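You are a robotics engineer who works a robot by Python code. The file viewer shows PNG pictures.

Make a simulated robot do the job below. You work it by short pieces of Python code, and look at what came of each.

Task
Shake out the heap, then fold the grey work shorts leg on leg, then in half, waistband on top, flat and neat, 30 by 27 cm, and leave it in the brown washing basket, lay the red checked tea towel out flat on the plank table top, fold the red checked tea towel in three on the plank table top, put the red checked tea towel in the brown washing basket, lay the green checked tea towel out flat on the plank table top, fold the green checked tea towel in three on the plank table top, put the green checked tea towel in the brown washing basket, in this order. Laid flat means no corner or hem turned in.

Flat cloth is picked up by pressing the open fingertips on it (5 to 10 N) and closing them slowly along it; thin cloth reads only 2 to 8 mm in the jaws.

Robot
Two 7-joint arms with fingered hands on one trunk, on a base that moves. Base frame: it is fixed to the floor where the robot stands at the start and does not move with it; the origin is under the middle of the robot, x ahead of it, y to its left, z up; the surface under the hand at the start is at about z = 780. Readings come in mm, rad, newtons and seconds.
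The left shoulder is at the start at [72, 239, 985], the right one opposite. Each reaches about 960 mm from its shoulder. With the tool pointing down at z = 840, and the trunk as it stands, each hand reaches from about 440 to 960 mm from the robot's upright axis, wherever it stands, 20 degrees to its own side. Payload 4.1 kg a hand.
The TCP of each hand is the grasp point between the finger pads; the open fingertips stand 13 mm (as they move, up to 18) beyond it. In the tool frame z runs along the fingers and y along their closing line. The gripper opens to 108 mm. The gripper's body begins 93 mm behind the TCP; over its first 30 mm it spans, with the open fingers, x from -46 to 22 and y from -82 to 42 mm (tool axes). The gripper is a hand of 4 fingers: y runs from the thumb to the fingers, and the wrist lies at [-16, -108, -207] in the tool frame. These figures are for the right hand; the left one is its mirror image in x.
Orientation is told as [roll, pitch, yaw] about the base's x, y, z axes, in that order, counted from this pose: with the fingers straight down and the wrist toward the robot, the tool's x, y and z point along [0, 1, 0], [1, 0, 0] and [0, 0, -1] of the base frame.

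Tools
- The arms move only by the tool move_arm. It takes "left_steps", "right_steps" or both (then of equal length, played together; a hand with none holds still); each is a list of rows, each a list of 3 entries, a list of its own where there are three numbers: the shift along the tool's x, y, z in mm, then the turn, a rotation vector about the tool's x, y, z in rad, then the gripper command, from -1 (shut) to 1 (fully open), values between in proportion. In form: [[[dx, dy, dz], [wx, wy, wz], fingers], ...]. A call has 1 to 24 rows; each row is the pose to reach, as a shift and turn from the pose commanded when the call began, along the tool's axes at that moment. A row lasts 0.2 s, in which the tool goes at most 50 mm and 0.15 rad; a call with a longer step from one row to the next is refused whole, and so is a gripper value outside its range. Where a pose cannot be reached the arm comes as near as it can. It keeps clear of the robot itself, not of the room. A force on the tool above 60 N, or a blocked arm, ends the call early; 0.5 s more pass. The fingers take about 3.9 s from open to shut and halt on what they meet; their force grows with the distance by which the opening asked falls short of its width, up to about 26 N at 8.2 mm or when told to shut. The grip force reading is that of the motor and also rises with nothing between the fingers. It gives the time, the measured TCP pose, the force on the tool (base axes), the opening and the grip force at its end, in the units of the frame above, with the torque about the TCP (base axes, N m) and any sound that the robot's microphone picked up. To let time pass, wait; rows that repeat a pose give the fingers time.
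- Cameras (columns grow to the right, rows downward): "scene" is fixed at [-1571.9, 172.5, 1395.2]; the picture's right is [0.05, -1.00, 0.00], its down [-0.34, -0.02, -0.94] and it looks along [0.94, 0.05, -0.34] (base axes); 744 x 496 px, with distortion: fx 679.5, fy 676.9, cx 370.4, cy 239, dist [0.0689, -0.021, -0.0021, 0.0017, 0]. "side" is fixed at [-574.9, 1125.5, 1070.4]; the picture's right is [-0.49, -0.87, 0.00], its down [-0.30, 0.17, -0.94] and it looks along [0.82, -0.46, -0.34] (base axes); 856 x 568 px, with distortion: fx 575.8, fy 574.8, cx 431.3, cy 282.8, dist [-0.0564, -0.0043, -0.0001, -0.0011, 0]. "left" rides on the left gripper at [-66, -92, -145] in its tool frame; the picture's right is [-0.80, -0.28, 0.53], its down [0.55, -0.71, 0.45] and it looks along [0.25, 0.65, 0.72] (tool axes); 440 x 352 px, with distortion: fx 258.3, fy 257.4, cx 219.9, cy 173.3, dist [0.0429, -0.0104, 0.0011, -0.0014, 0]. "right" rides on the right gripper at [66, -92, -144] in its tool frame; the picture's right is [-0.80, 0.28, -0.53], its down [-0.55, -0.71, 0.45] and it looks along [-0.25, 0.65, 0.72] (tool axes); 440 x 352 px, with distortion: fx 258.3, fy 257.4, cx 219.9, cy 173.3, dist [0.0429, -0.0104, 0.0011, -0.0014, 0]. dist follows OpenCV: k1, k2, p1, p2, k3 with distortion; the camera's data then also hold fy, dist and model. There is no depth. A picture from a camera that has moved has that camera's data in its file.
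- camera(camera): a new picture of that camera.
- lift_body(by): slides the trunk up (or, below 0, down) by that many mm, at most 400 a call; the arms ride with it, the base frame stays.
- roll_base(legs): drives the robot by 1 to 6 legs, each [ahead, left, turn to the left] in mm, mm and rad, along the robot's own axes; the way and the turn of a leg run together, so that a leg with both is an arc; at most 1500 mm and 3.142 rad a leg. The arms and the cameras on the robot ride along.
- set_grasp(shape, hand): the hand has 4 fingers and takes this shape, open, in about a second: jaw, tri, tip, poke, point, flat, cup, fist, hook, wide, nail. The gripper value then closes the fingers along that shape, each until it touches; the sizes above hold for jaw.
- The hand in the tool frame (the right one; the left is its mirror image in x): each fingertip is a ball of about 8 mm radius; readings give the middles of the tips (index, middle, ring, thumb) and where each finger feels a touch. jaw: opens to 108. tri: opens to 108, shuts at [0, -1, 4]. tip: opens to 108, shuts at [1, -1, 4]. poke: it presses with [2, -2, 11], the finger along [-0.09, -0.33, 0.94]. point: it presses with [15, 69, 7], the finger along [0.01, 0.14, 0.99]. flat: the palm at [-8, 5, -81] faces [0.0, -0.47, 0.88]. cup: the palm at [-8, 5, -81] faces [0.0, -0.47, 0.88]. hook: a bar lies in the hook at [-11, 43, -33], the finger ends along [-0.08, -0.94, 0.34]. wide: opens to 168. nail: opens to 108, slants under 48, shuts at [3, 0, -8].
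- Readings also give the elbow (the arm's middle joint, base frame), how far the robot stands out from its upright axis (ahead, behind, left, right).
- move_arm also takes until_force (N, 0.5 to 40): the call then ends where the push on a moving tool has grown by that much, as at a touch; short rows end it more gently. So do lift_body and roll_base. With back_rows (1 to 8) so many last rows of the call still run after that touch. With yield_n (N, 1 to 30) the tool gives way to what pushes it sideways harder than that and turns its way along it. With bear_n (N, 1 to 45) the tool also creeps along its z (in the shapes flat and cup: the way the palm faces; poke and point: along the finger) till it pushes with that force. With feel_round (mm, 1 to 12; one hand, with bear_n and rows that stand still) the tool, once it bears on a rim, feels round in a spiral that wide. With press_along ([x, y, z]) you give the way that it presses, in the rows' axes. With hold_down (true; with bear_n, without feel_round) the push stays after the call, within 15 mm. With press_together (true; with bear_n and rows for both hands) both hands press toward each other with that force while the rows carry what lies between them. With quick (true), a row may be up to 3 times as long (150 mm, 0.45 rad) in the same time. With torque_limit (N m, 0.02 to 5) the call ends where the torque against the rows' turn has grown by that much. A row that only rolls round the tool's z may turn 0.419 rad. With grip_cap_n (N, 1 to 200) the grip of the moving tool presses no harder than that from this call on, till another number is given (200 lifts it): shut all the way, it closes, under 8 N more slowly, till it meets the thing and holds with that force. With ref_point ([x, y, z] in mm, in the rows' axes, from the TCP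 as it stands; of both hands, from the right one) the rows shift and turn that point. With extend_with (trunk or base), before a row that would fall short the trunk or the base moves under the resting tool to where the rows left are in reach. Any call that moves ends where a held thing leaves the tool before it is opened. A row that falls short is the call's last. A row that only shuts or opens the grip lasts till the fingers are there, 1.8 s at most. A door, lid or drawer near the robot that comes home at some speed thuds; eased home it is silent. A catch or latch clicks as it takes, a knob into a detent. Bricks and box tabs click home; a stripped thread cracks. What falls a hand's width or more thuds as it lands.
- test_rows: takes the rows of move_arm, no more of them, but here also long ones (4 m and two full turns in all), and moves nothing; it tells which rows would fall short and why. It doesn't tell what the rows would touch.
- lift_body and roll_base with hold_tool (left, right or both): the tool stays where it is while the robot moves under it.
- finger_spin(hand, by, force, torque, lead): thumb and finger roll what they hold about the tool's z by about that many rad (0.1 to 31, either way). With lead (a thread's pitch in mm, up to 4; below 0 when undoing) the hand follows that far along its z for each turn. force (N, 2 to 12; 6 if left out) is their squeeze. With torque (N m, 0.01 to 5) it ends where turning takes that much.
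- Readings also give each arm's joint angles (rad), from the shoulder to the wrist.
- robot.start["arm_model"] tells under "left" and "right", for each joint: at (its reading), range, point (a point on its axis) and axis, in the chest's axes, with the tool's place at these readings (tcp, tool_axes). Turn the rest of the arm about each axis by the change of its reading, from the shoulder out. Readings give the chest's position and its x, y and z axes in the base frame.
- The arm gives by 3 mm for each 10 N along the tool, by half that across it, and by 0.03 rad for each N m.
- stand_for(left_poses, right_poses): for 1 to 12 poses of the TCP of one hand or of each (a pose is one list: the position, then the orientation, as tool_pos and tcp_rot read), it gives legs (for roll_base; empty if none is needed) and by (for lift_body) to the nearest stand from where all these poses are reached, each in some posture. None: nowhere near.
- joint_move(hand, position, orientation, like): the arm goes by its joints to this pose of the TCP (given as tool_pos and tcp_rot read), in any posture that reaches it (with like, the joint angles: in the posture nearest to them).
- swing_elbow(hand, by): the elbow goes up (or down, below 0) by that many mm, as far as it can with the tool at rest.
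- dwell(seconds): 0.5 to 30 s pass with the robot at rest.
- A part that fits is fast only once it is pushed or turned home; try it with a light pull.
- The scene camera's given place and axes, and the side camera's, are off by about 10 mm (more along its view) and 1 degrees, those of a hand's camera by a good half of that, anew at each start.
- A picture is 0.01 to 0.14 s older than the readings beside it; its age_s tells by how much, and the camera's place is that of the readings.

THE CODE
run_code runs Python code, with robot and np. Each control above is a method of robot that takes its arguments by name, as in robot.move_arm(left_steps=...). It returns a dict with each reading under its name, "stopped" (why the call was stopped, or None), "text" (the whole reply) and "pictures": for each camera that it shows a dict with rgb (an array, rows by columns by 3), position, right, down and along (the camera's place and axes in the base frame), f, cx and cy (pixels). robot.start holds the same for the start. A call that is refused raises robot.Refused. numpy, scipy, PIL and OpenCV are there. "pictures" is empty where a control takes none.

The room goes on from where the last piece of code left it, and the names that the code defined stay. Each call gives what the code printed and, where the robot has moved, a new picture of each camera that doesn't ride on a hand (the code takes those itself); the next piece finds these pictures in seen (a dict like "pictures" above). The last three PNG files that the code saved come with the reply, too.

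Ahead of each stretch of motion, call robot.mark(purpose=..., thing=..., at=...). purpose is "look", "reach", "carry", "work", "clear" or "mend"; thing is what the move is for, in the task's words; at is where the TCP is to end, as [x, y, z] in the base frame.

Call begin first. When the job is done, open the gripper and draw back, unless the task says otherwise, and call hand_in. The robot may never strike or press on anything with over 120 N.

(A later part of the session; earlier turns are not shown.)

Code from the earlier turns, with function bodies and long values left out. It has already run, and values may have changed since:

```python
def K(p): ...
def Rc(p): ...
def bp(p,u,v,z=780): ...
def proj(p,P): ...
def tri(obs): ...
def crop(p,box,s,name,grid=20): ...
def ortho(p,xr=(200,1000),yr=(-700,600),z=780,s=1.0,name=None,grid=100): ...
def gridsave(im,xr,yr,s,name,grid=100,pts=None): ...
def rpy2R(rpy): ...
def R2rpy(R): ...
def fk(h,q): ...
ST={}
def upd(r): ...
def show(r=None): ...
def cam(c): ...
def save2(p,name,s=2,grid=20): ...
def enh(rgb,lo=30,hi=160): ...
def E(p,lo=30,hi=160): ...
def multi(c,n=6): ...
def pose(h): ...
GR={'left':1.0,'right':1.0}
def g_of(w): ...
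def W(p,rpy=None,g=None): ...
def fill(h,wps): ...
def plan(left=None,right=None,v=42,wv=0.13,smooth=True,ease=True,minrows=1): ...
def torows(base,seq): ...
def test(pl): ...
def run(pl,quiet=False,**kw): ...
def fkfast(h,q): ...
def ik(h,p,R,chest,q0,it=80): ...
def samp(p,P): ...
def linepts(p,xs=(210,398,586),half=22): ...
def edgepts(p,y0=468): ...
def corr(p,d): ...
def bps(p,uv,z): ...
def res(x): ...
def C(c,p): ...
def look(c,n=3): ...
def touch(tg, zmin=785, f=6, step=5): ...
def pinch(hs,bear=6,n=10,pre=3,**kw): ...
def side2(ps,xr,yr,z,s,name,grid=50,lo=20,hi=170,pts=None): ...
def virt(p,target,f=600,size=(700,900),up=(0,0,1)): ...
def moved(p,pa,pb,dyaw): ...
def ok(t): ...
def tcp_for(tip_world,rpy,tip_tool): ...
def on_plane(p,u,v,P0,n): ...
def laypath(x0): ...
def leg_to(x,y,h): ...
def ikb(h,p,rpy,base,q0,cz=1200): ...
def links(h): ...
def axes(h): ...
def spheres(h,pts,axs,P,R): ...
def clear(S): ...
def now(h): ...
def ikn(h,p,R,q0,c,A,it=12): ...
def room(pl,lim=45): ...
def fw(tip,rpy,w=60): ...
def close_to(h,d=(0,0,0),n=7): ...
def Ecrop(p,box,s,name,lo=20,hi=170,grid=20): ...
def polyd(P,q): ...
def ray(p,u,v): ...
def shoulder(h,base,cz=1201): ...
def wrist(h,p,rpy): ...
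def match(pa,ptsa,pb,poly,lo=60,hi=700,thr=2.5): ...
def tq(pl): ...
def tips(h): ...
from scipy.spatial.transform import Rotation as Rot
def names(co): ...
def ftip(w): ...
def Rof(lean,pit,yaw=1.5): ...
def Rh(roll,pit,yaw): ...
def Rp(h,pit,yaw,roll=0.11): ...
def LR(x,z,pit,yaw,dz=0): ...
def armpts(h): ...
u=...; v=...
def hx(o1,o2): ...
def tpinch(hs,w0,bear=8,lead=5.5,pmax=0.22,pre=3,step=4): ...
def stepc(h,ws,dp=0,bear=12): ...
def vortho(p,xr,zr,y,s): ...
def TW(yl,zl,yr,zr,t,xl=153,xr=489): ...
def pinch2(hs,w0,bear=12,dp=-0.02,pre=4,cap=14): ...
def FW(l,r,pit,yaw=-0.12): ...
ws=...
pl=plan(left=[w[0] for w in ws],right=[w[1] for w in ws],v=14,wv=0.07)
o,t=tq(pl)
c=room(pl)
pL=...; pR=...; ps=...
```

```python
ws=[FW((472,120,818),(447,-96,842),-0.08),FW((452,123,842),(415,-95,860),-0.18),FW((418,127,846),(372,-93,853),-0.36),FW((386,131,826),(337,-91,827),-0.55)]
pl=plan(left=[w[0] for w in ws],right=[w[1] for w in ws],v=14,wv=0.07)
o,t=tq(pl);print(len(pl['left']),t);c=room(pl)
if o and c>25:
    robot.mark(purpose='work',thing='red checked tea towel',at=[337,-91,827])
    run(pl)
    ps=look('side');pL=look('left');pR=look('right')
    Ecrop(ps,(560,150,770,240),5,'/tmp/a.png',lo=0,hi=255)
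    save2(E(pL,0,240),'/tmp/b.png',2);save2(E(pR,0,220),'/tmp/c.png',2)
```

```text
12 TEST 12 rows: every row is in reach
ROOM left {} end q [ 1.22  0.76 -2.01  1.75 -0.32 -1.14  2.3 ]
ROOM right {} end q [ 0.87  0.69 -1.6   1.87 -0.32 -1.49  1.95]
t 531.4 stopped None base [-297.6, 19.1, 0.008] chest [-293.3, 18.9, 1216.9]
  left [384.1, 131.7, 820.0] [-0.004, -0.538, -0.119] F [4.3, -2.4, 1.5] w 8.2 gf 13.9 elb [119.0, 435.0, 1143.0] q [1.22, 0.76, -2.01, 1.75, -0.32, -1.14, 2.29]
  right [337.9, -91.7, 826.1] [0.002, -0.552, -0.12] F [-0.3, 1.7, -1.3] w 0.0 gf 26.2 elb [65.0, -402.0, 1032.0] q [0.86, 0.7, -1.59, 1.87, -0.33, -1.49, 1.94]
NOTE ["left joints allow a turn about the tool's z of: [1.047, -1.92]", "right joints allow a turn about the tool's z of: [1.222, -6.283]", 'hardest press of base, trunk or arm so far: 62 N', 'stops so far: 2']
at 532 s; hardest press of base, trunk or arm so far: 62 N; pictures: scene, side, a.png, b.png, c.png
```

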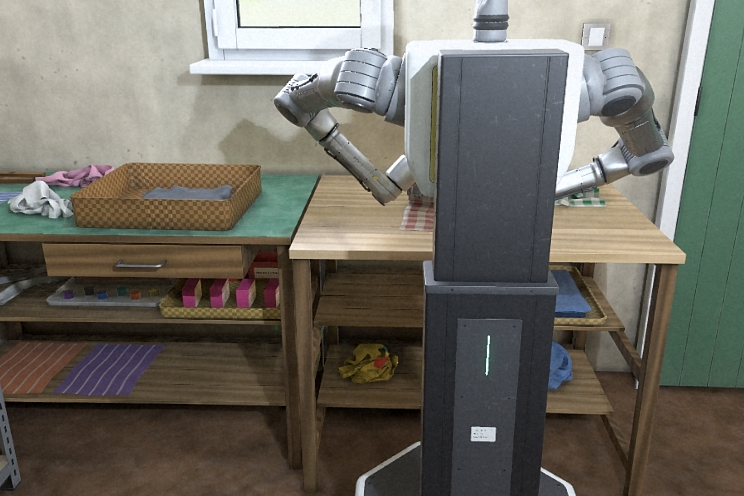

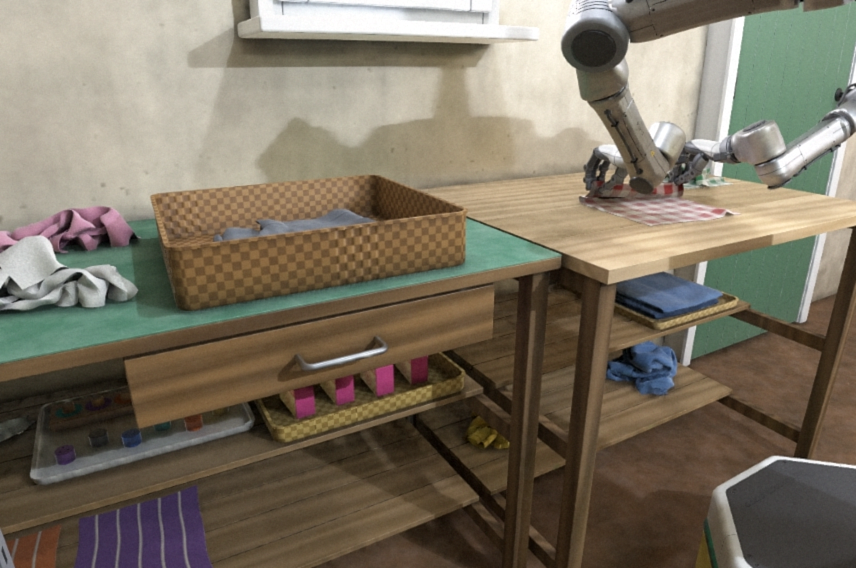

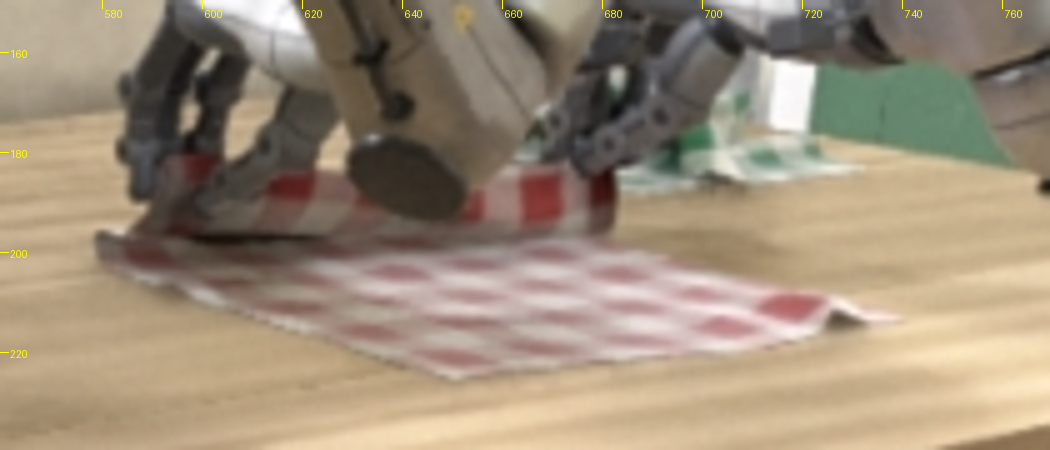

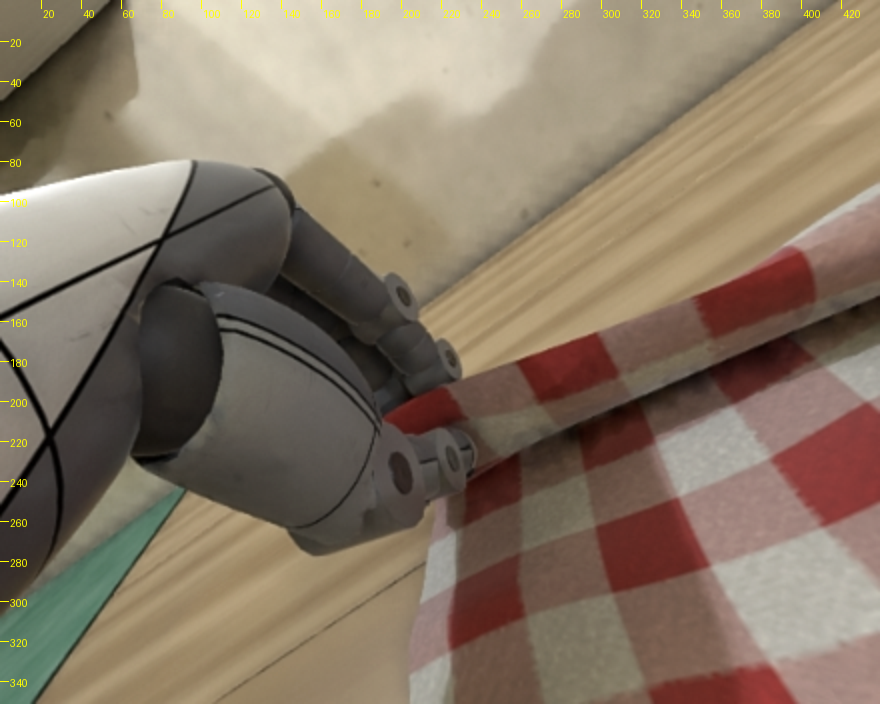

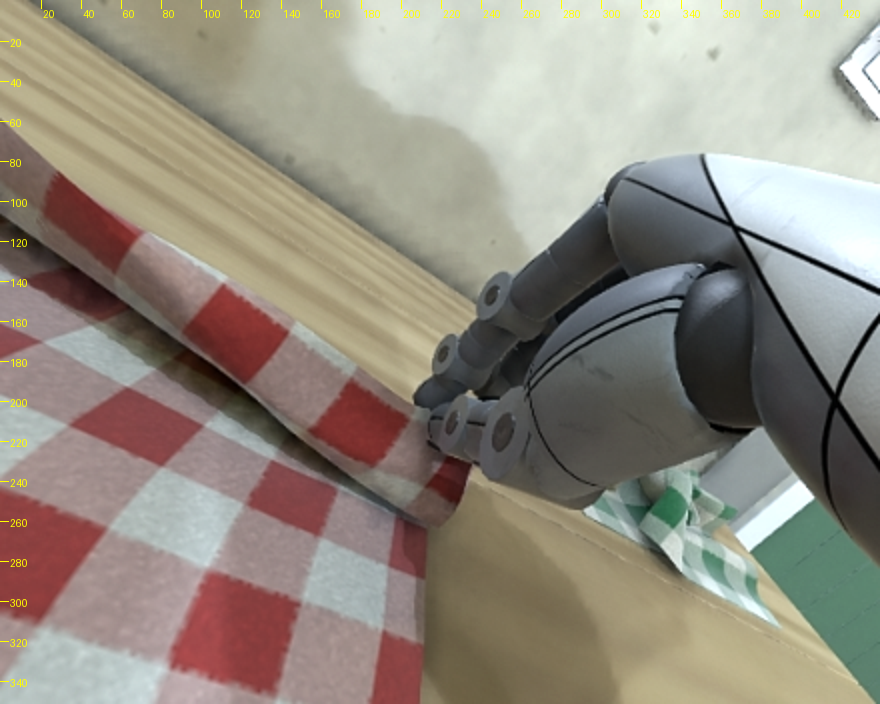

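```python
show()
import inspect
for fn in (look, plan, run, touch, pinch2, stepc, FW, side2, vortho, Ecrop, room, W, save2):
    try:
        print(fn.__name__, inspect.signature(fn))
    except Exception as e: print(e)
ps=look('side',3); pl_=look('left',2); pr_=look('right',2)
save2(pl_,'l.png',2); save2(pr_,'r.png',2); save2(ps,'s.png',1.5)
```

```text
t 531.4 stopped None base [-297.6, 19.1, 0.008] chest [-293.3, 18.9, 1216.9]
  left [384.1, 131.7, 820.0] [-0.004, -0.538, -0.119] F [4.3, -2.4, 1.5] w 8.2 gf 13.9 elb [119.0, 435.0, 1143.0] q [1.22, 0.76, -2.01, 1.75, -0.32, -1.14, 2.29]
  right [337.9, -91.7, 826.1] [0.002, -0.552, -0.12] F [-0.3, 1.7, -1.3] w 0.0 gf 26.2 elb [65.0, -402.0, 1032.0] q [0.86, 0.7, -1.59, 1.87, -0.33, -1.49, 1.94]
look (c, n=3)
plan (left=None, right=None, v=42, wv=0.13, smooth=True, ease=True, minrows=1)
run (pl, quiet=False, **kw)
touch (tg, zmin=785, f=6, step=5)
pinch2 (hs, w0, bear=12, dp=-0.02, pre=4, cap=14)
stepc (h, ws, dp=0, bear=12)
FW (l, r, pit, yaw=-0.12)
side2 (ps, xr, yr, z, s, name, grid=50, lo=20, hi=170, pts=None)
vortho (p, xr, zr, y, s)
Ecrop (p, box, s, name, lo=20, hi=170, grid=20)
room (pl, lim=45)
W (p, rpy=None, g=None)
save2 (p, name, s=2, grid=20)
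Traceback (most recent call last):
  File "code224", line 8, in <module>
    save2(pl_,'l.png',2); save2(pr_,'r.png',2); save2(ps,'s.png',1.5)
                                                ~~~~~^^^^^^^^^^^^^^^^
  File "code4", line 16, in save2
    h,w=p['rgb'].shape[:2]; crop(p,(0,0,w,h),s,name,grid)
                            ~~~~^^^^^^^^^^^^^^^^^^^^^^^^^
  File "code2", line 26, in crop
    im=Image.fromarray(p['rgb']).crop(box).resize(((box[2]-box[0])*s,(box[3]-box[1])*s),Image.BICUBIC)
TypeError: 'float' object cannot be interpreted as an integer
at 532 s; hardest press of base, trunk or arm so far: 62 N; pictures: l.png, r.png
```

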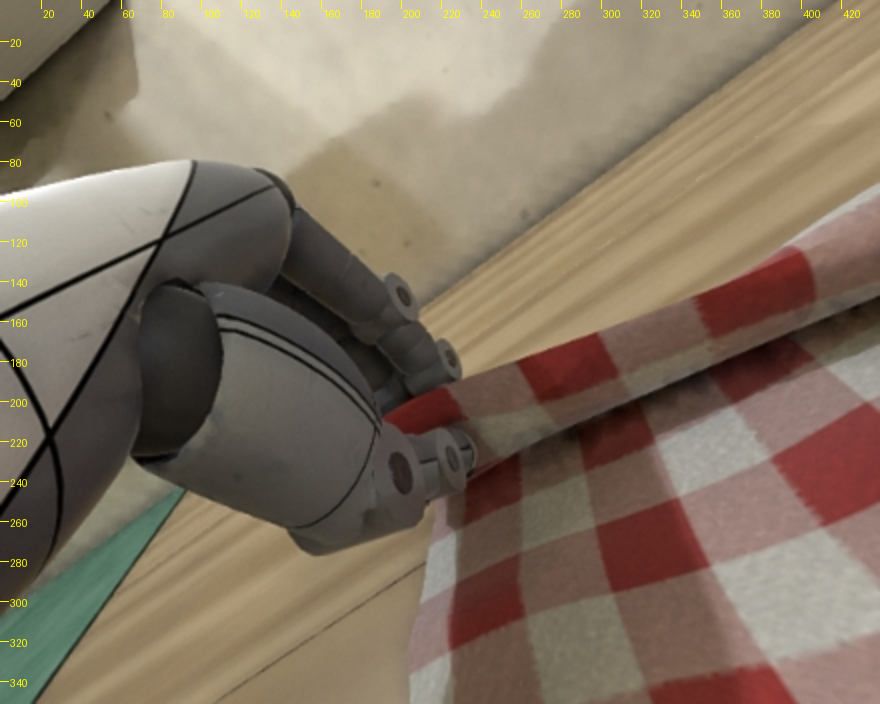

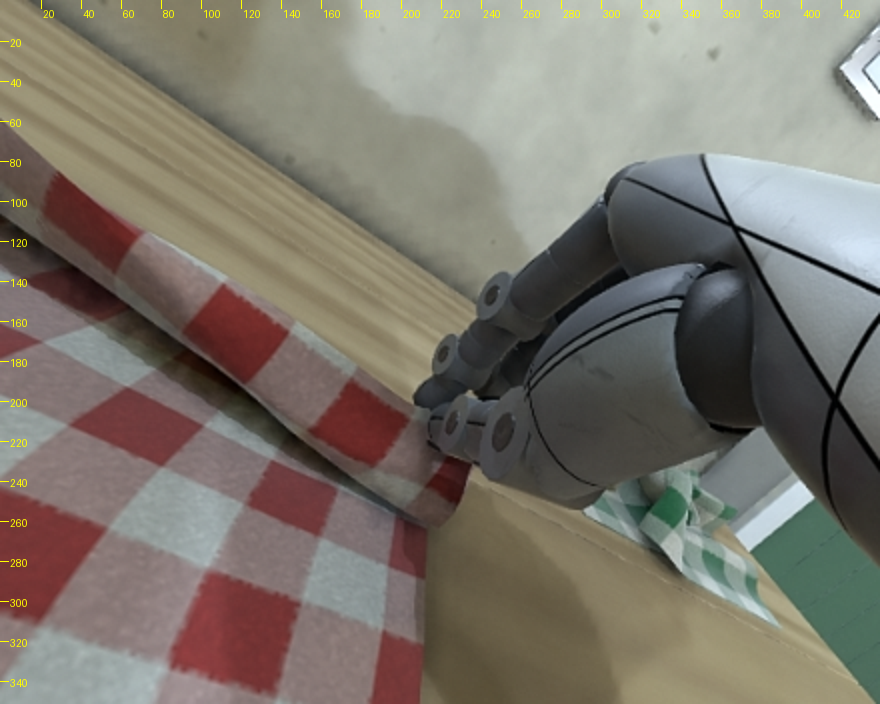

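```python
ps=look('side',4); pc=look('scene',4)
print(proj(ps,np.array([384,132,820.])), proj(ps,np.array([338,-92,826.])), proj(pc,np.array([384,132,820.])))
u,v=proj(ps,np.array([350,60,800.]))
Ecrop(ps,(int(u-70),int(v-45),int(u+70),int(v+35)),8,'s.png')
u,v=proj(pc,np.array([350,20,800.]))
Ecrop(pc,(int(u-80),int(v-45),int(u+80),int(v+35)),7,'c.png')
save2(ps,'sf.png',1,50)
```

```text
[[600.9056088  190.08878613]] [[680.74888319 182.91161464]] [[416.71961099 197.42598521]]
Traceback (most recent call last):
  File "code225", line 3, in <module>
    u,v=proj(ps,np.array([350,60,800.]))
    ^^^
ValueError: not enough values to unpack (expected 2, got 1)
at 532 s; hardest press of base, trunk or arm so far: 62 N; pictures: none, as the robot has not moved
```

```python
u,v=proj(ps,np.array([350,60,800.]))[0]
Ecrop(ps,(int(u-90),int(v-45),int(u+80),int(v+45)),6,'s.png')
u,v=proj(pc,np.array([350,20,800.]))[0]
Ecrop(pc,(int(u-80),int(v-45),int(u+80),int(v+35)),6,'c.png')
save2(ps,'sf.png',1,50)
```

```text
at 532 s; hardest press of base, trunk or arm so far: 62 N; pictures: s.png, c.png, sf.png
```

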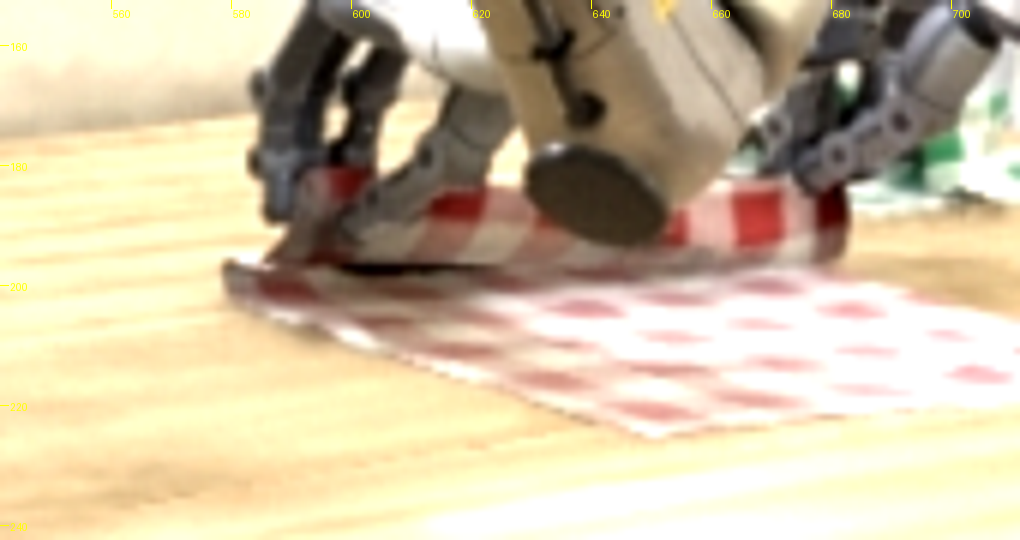

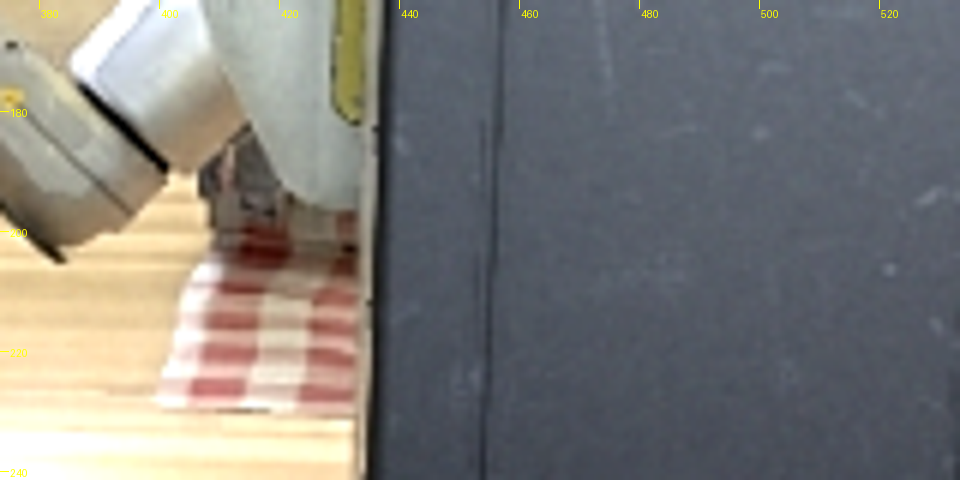

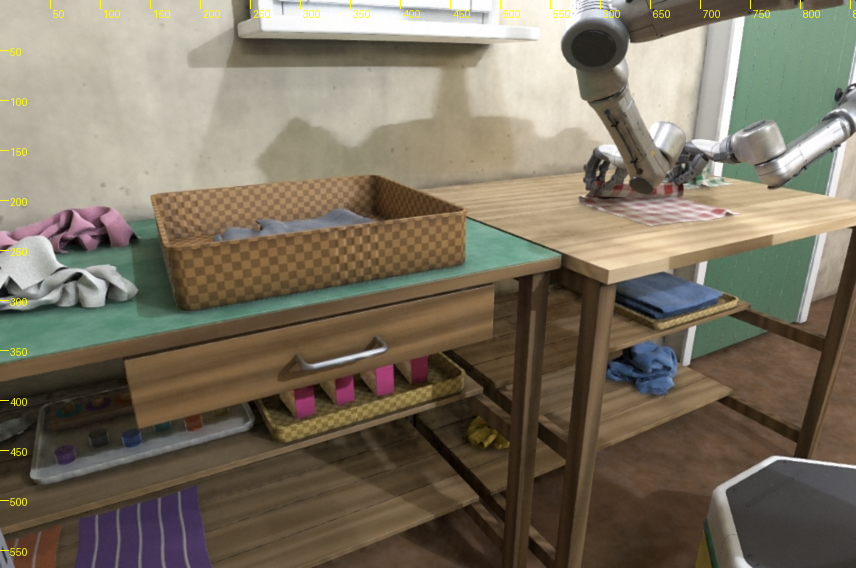

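```python
pL,_=pose('left')[:2] if isinstance(pose('left'),tuple) else (None,None)
print(pose('left'))
robot.mark(purpose='clear',thing='red checked tea towel',at=[372,133,836])
yaw=-0.12
wl=[W([372,133,836],[0,-0.55,yaw],g_of(60))]
wr=[W([326,-90,840],[0,-0.55,yaw],g_of(60))]
pl=plan(left=wl,right=wr,v=4,minrows=10)
print(len(pl[0]) if isinstance(pl,tuple) else type(pl))
print(tq(pl)); print(room(pl))
```

```text
(array([384.1, 131.7, 820. ]), array([[ 0.12075357,  0.85266213,  0.50831669],
       [ 0.99267657, -0.10194848, -0.06480532],
       [-0.00343493,  0.51241955, -0.85872837]]))
<class 'dict'>
(True, 'TEST 10 rows: every row is in reach')
ROOM left {} end q [ 1.22  0.79 -2.01  1.81 -0.32 -1.18  2.28]
ROOM right {} end q [ 0.86  0.71 -1.59  1.93 -0.32 -1.53  1.92]
52
at 532 s; hardest press of base, trunk or arm so far: 62 N; pictures: scene, side
```

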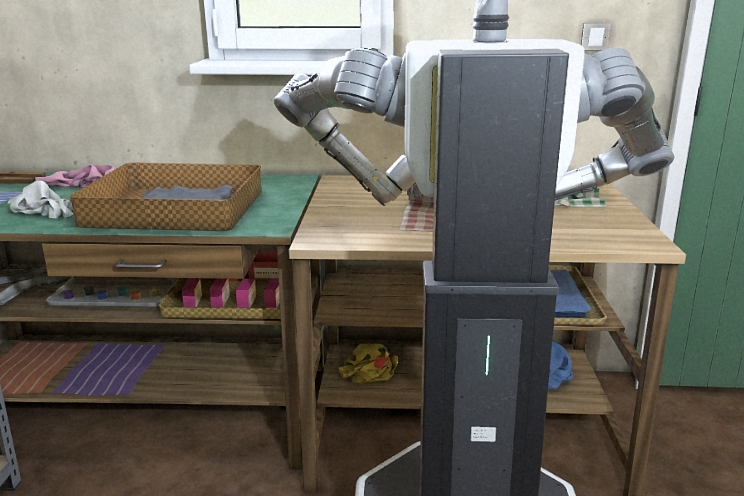

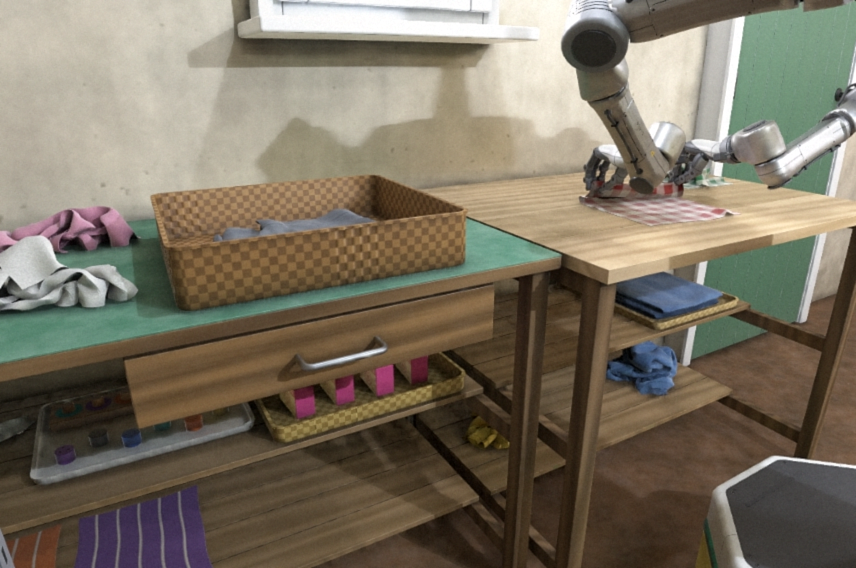

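```python
r=run(pl)
ps=look('side',3); pl_=look('left',2); pr_=look('right',2)
u,v=proj(ps,np.array([350,60,800.]))[0]
Ecrop(ps,(int(u-90),int(v-45),int(u+80),int(v+45)),6,'s.png')
save2(pl_,'l.png',2); save2(pr_,'r.png',2)
```

```text
t 534.2 stopped None base [-297.6, 19.1, 0.008] chest [-293.4, 18.9, 1217.7]
  left [372.0, 132.6, 836.3] [-0.002, -0.553, -0.12] F [2.7, -1.5, 0.1] w 53.2 gf 0.1 elb [117.0, 441.0, 1153.0] q [1.23, 0.79, -2.02, 1.82, -0.32, -1.19, 2.28]
  right [326.1, -89.6, 840.5] [0.002, -0.552, -0.12] F [-0.9, 0.3, -1.5] w 46.4 gf 0.0 elb [64.0, -405.0, 1033.0] q [0.86, 0.71, -1.58, 1.93, -0.33, -1.53, 1.92]
NOTE ["left joints allow a turn about the tool's z of: [1.047, -1.745]", "right joints allow a turn about the tool's z of: [1.222, -5.236]", 'hardest press of base, trunk or arm so far: 62 N', 'stops so far: 2']
at 534 s; hardest press of base, trunk or arm so far: 62 N; pictures: scene, side, s.png, l.png, r.png
```

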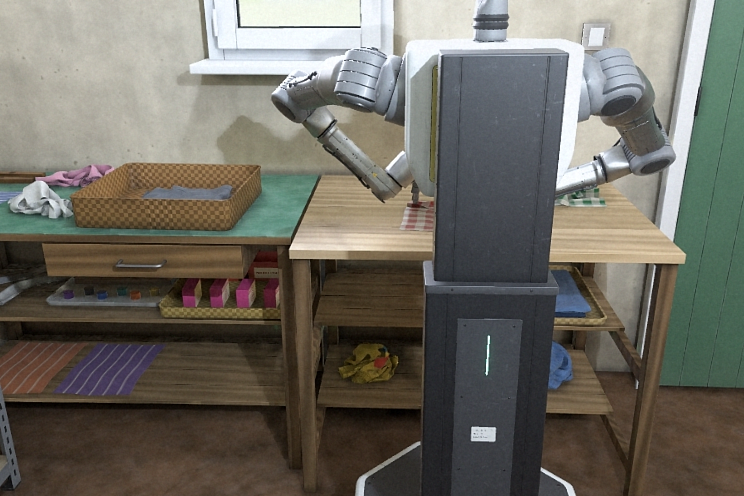

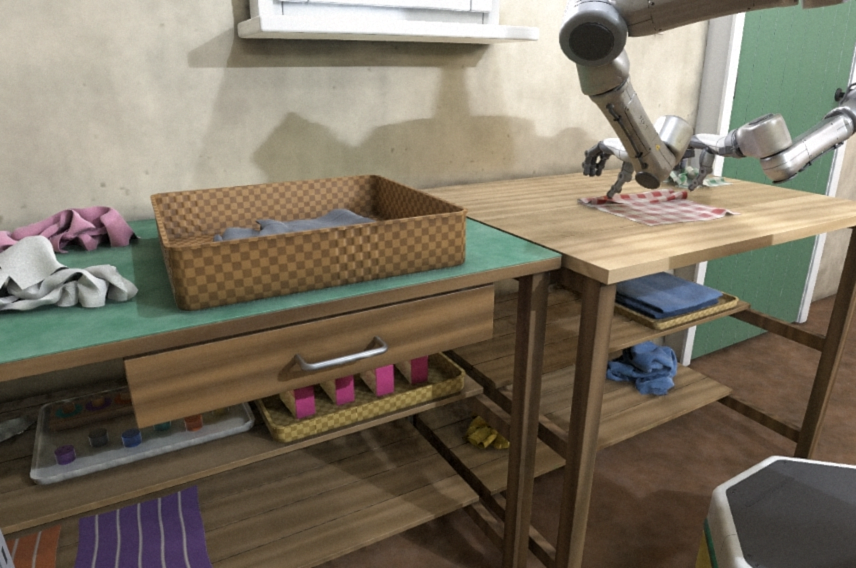

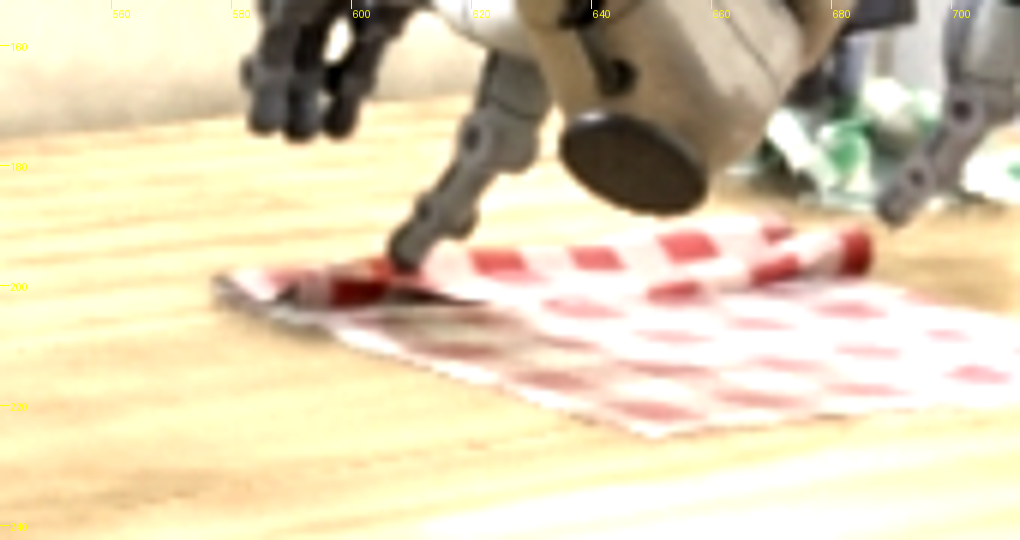

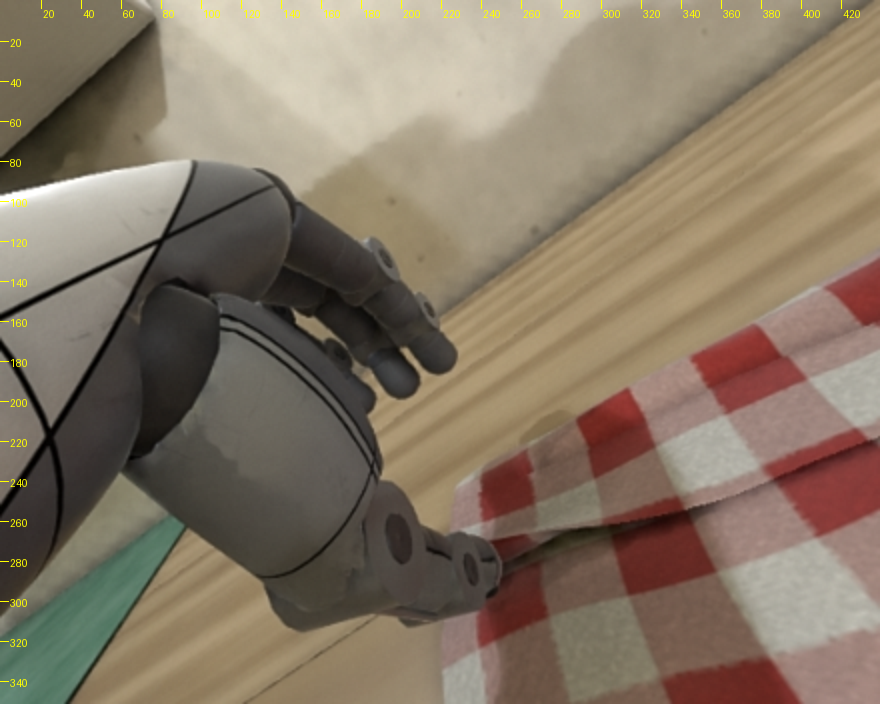

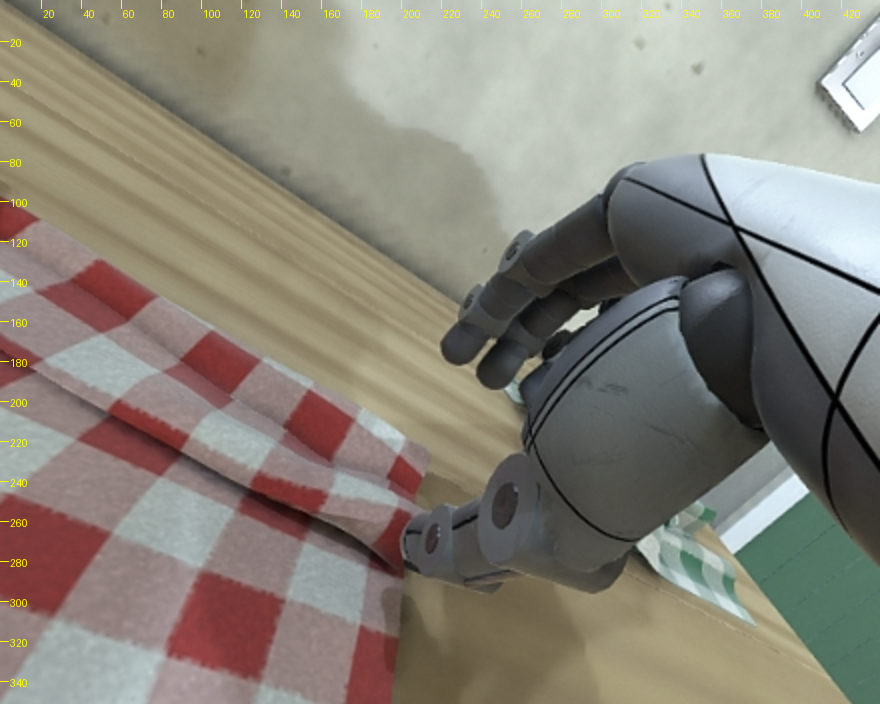

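```python
side2([pl_,pr_],(220,480),(-160,230),792,2.2,'o.png',grid=20)
Ecrop(pl_,(200,110,440,330),4,'l.png'); Ecrop(pr_,(0,90,240,330),4,'r.png')
```

```text
at 534 s; hardest press of base, trunk or arm so far: 62 N; pictures: o.png, l.png, r.png
```

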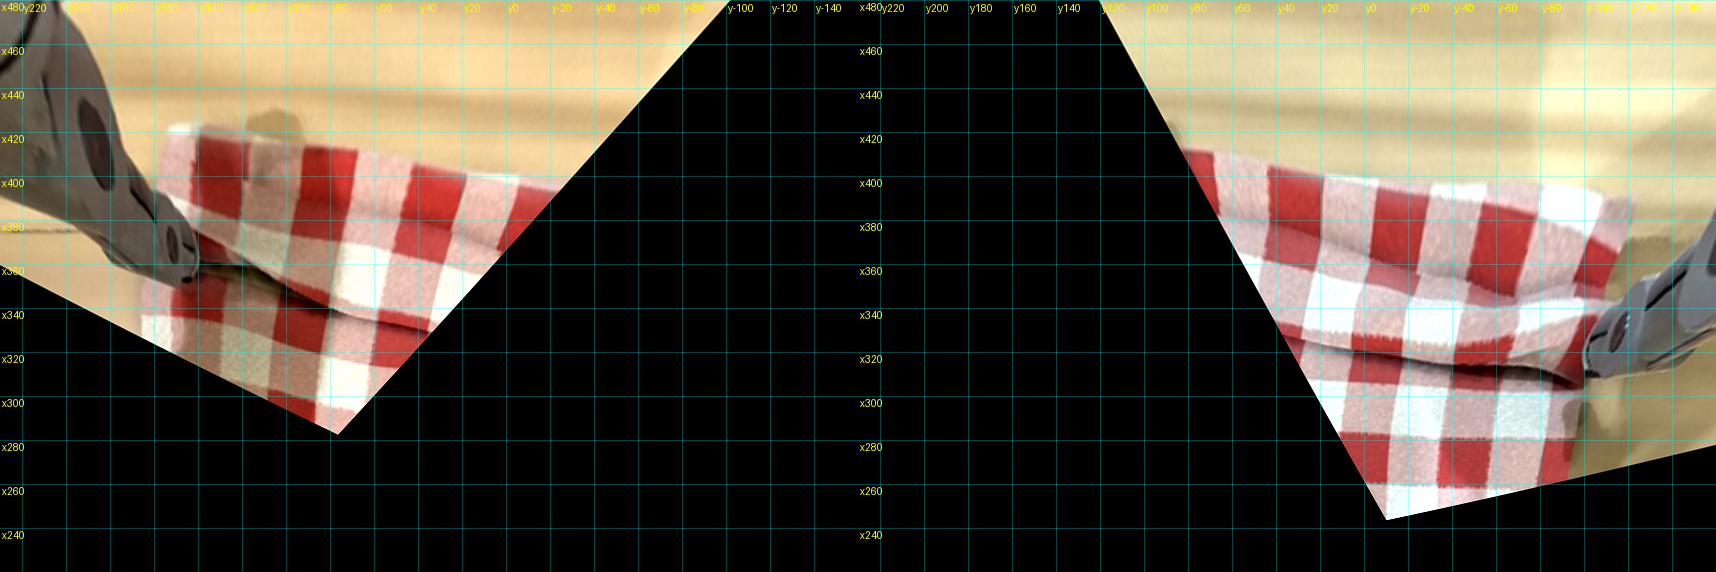

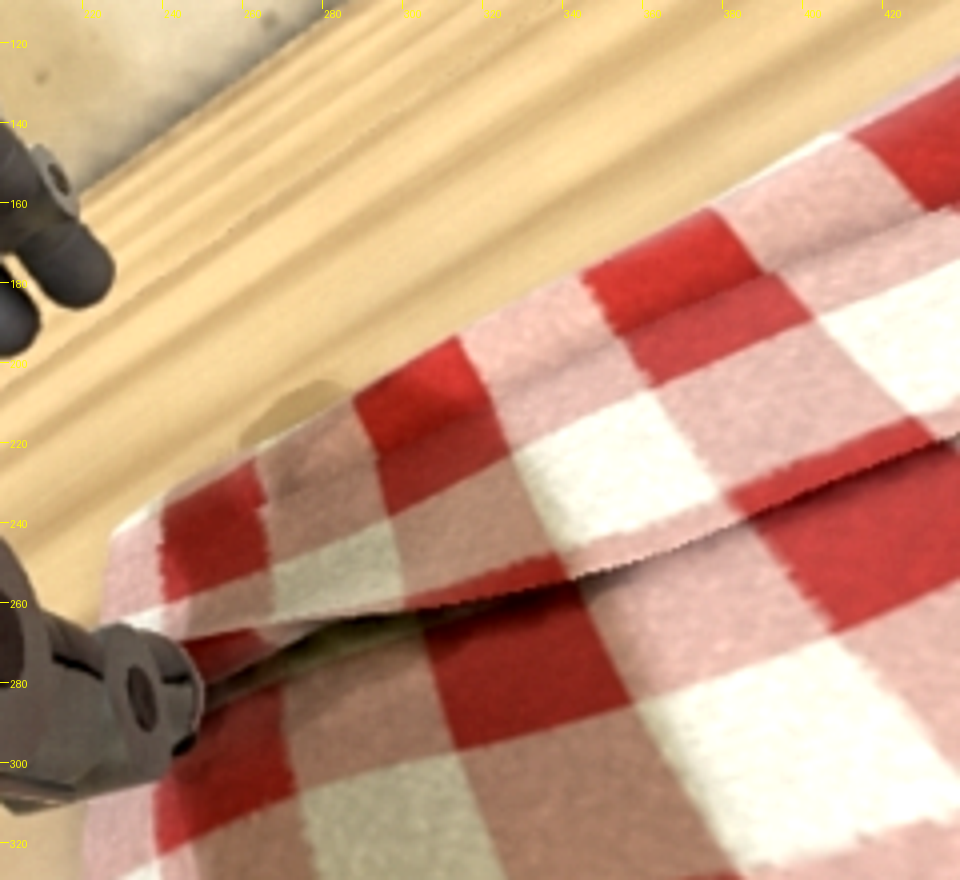

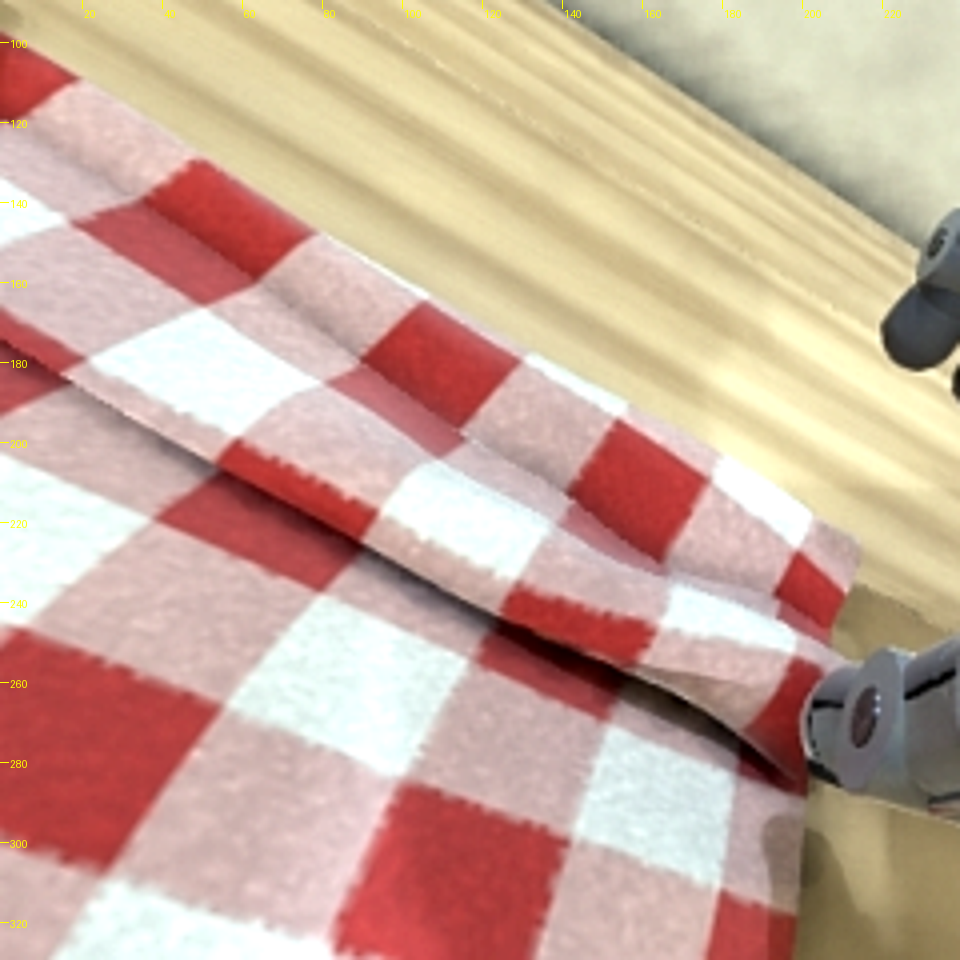

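```python
yaw=-0.17
robot.mark(purpose='mend',thing='red checked tea towel',at=[392,122,796])
wl=[W([376,129,853],[0,-0.33,-0.14],g_of(40)),W([390,122,846],[0,0,yaw],g_of(8))]
wr=[W([332,-84,855],[0,-0.33,-0.14],g_of(40)),W([345,-77,846],[0,0,yaw],g_of(8))]
pl=plan(left=wl,right=wr,v=20,wv=0.075)
ok,t=tq(pl); print(ok,t); c=room(pl); print(c)
if ok and c>25:
    r=run(pl)
    ps=look('side',3); pl_=look('left',2); pr_=look('right',2)
    side2([pl_,pr_],(260,480),(-160,200),792,2.4,'o.png',grid=20)
    save2(pl_,'l.png',2); save2(pr_,'r.png',2)
```

```text
True TEST 9 rows: every row is in reach
ROOM left {} end q [ 1.56  0.74 -2.12  1.76  0.53 -0.7   1.91]
ROOM right {} end q [ 1.    0.7  -1.36  1.9   0.46 -1.45  1.68]
74
t 536.7 stopped None base [-297.6, 19.1, 0.008] chest [-292.8, 18.8, 1220.9]
  left [390.3, 121.4, 846.3] [-0.002, -0.002, -0.169] F [0.0, -2.7, -0.1] w 11.3 gf 2.1 elb [149.0, 394.0, 1261.0] q [1.55, 0.74, -2.1, 1.77, 0.52, -0.72, 1.91]
  right [344.6, -76.9, 845.8] [-0.002, 0.003, -0.171] F [-0.3, -1.1, 0.5] w 12.2 gf 0.1 elb [102.0, -388.0, 1084.0] q [1.0, 0.7, -1.36, 1.91, 0.46, -1.45, 1.68]
NOTE ["left joints allow a turn about the tool's z of: [2.269, -0.873]", "right joints allow a turn about the tool's z of: [1.047, -1.222]", 'hardest press of base, trunk or arm so far: 62 N', 'stops so far: 2']
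at 537 s; hardest press of base, trunk or arm so far: 62 N; pictures: scene, side, o.png, l.png, r.png
```

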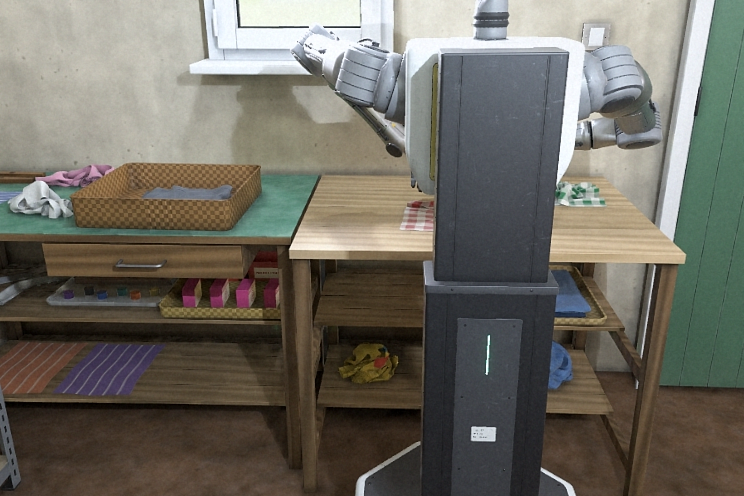

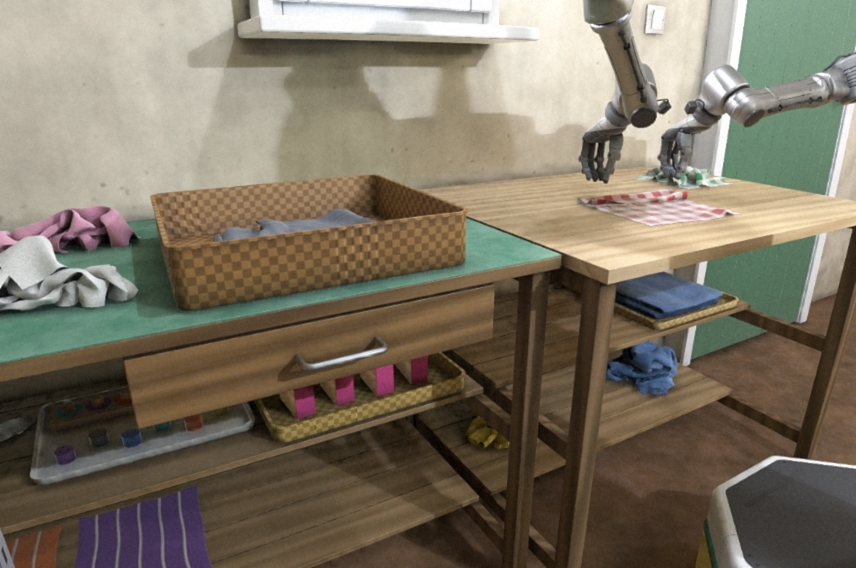

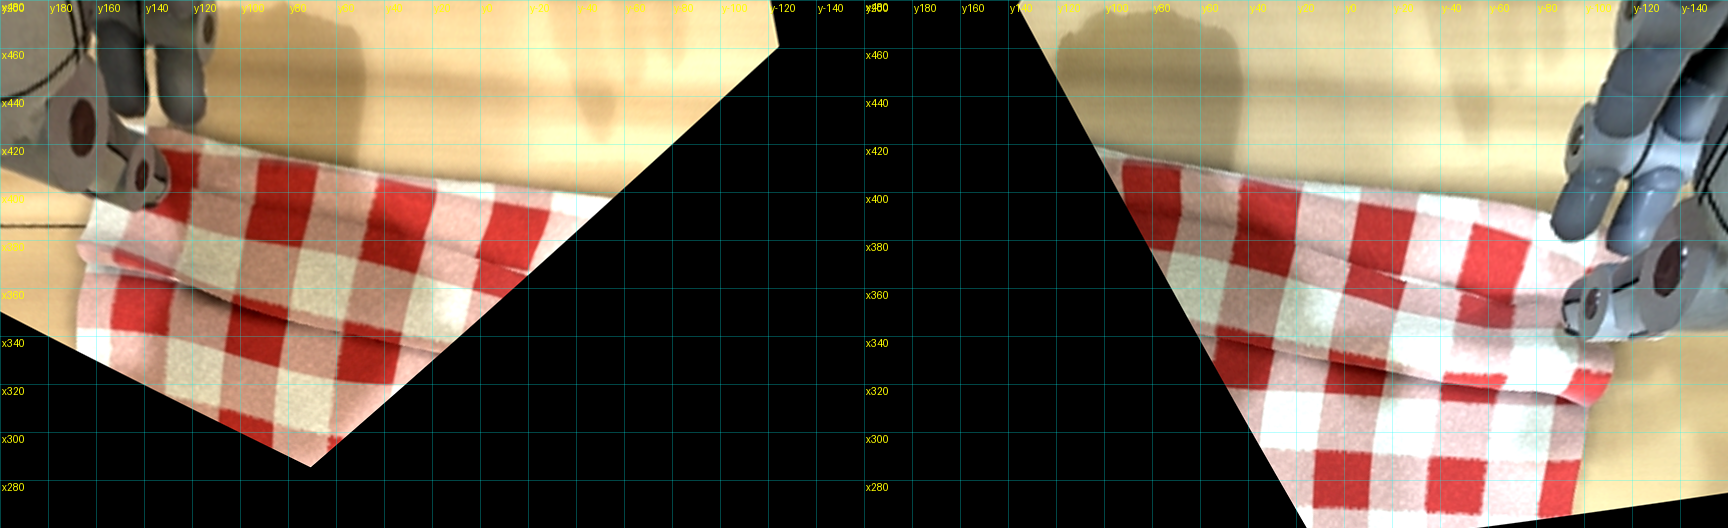

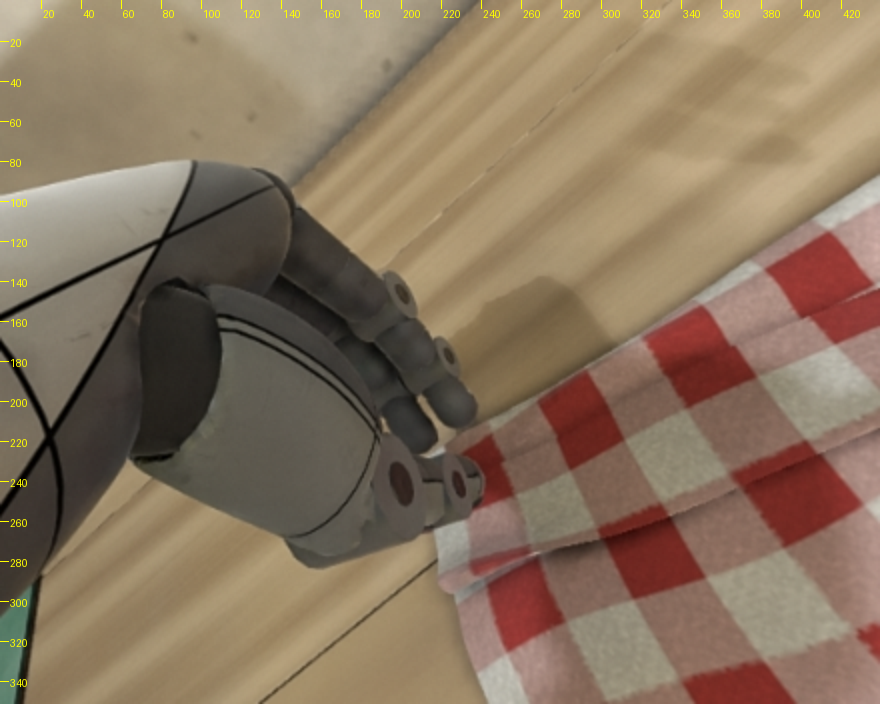

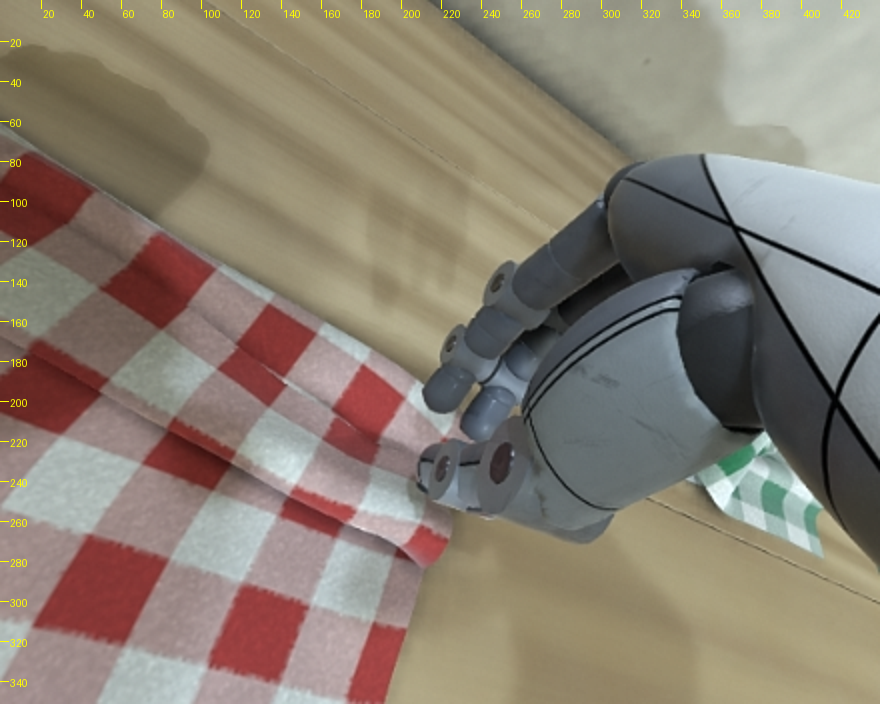

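```python
pl_=look('left',6); pr_=look('right',6)
side2([pl_],(350,445),(40,180),787,7,'a.png',grid=10,lo=20,hi=150)
side2([pr_],(300,410),(-130,10),787,7,'b.png',grid=10,lo=20,hi=190)
print(ST['left_fingertips'],ST['right_fingertips'])
```

```text
[[-9.5, 12.0, 4.0], [9.3, 12.1, 4.4], [27.7, 11.4, 0.9], [-0.1, -12.9, 2.6]] [[8.1, 13.6, 3.4], [-10.2, 12.1, 4.2], [-27.9, 12.2, -0.2], [0.3, -14.0, 3.5]]
at 537 s; hardest press of base, trunk or arm so far: 62 N; pictures: a.png, t.png, b.png
```

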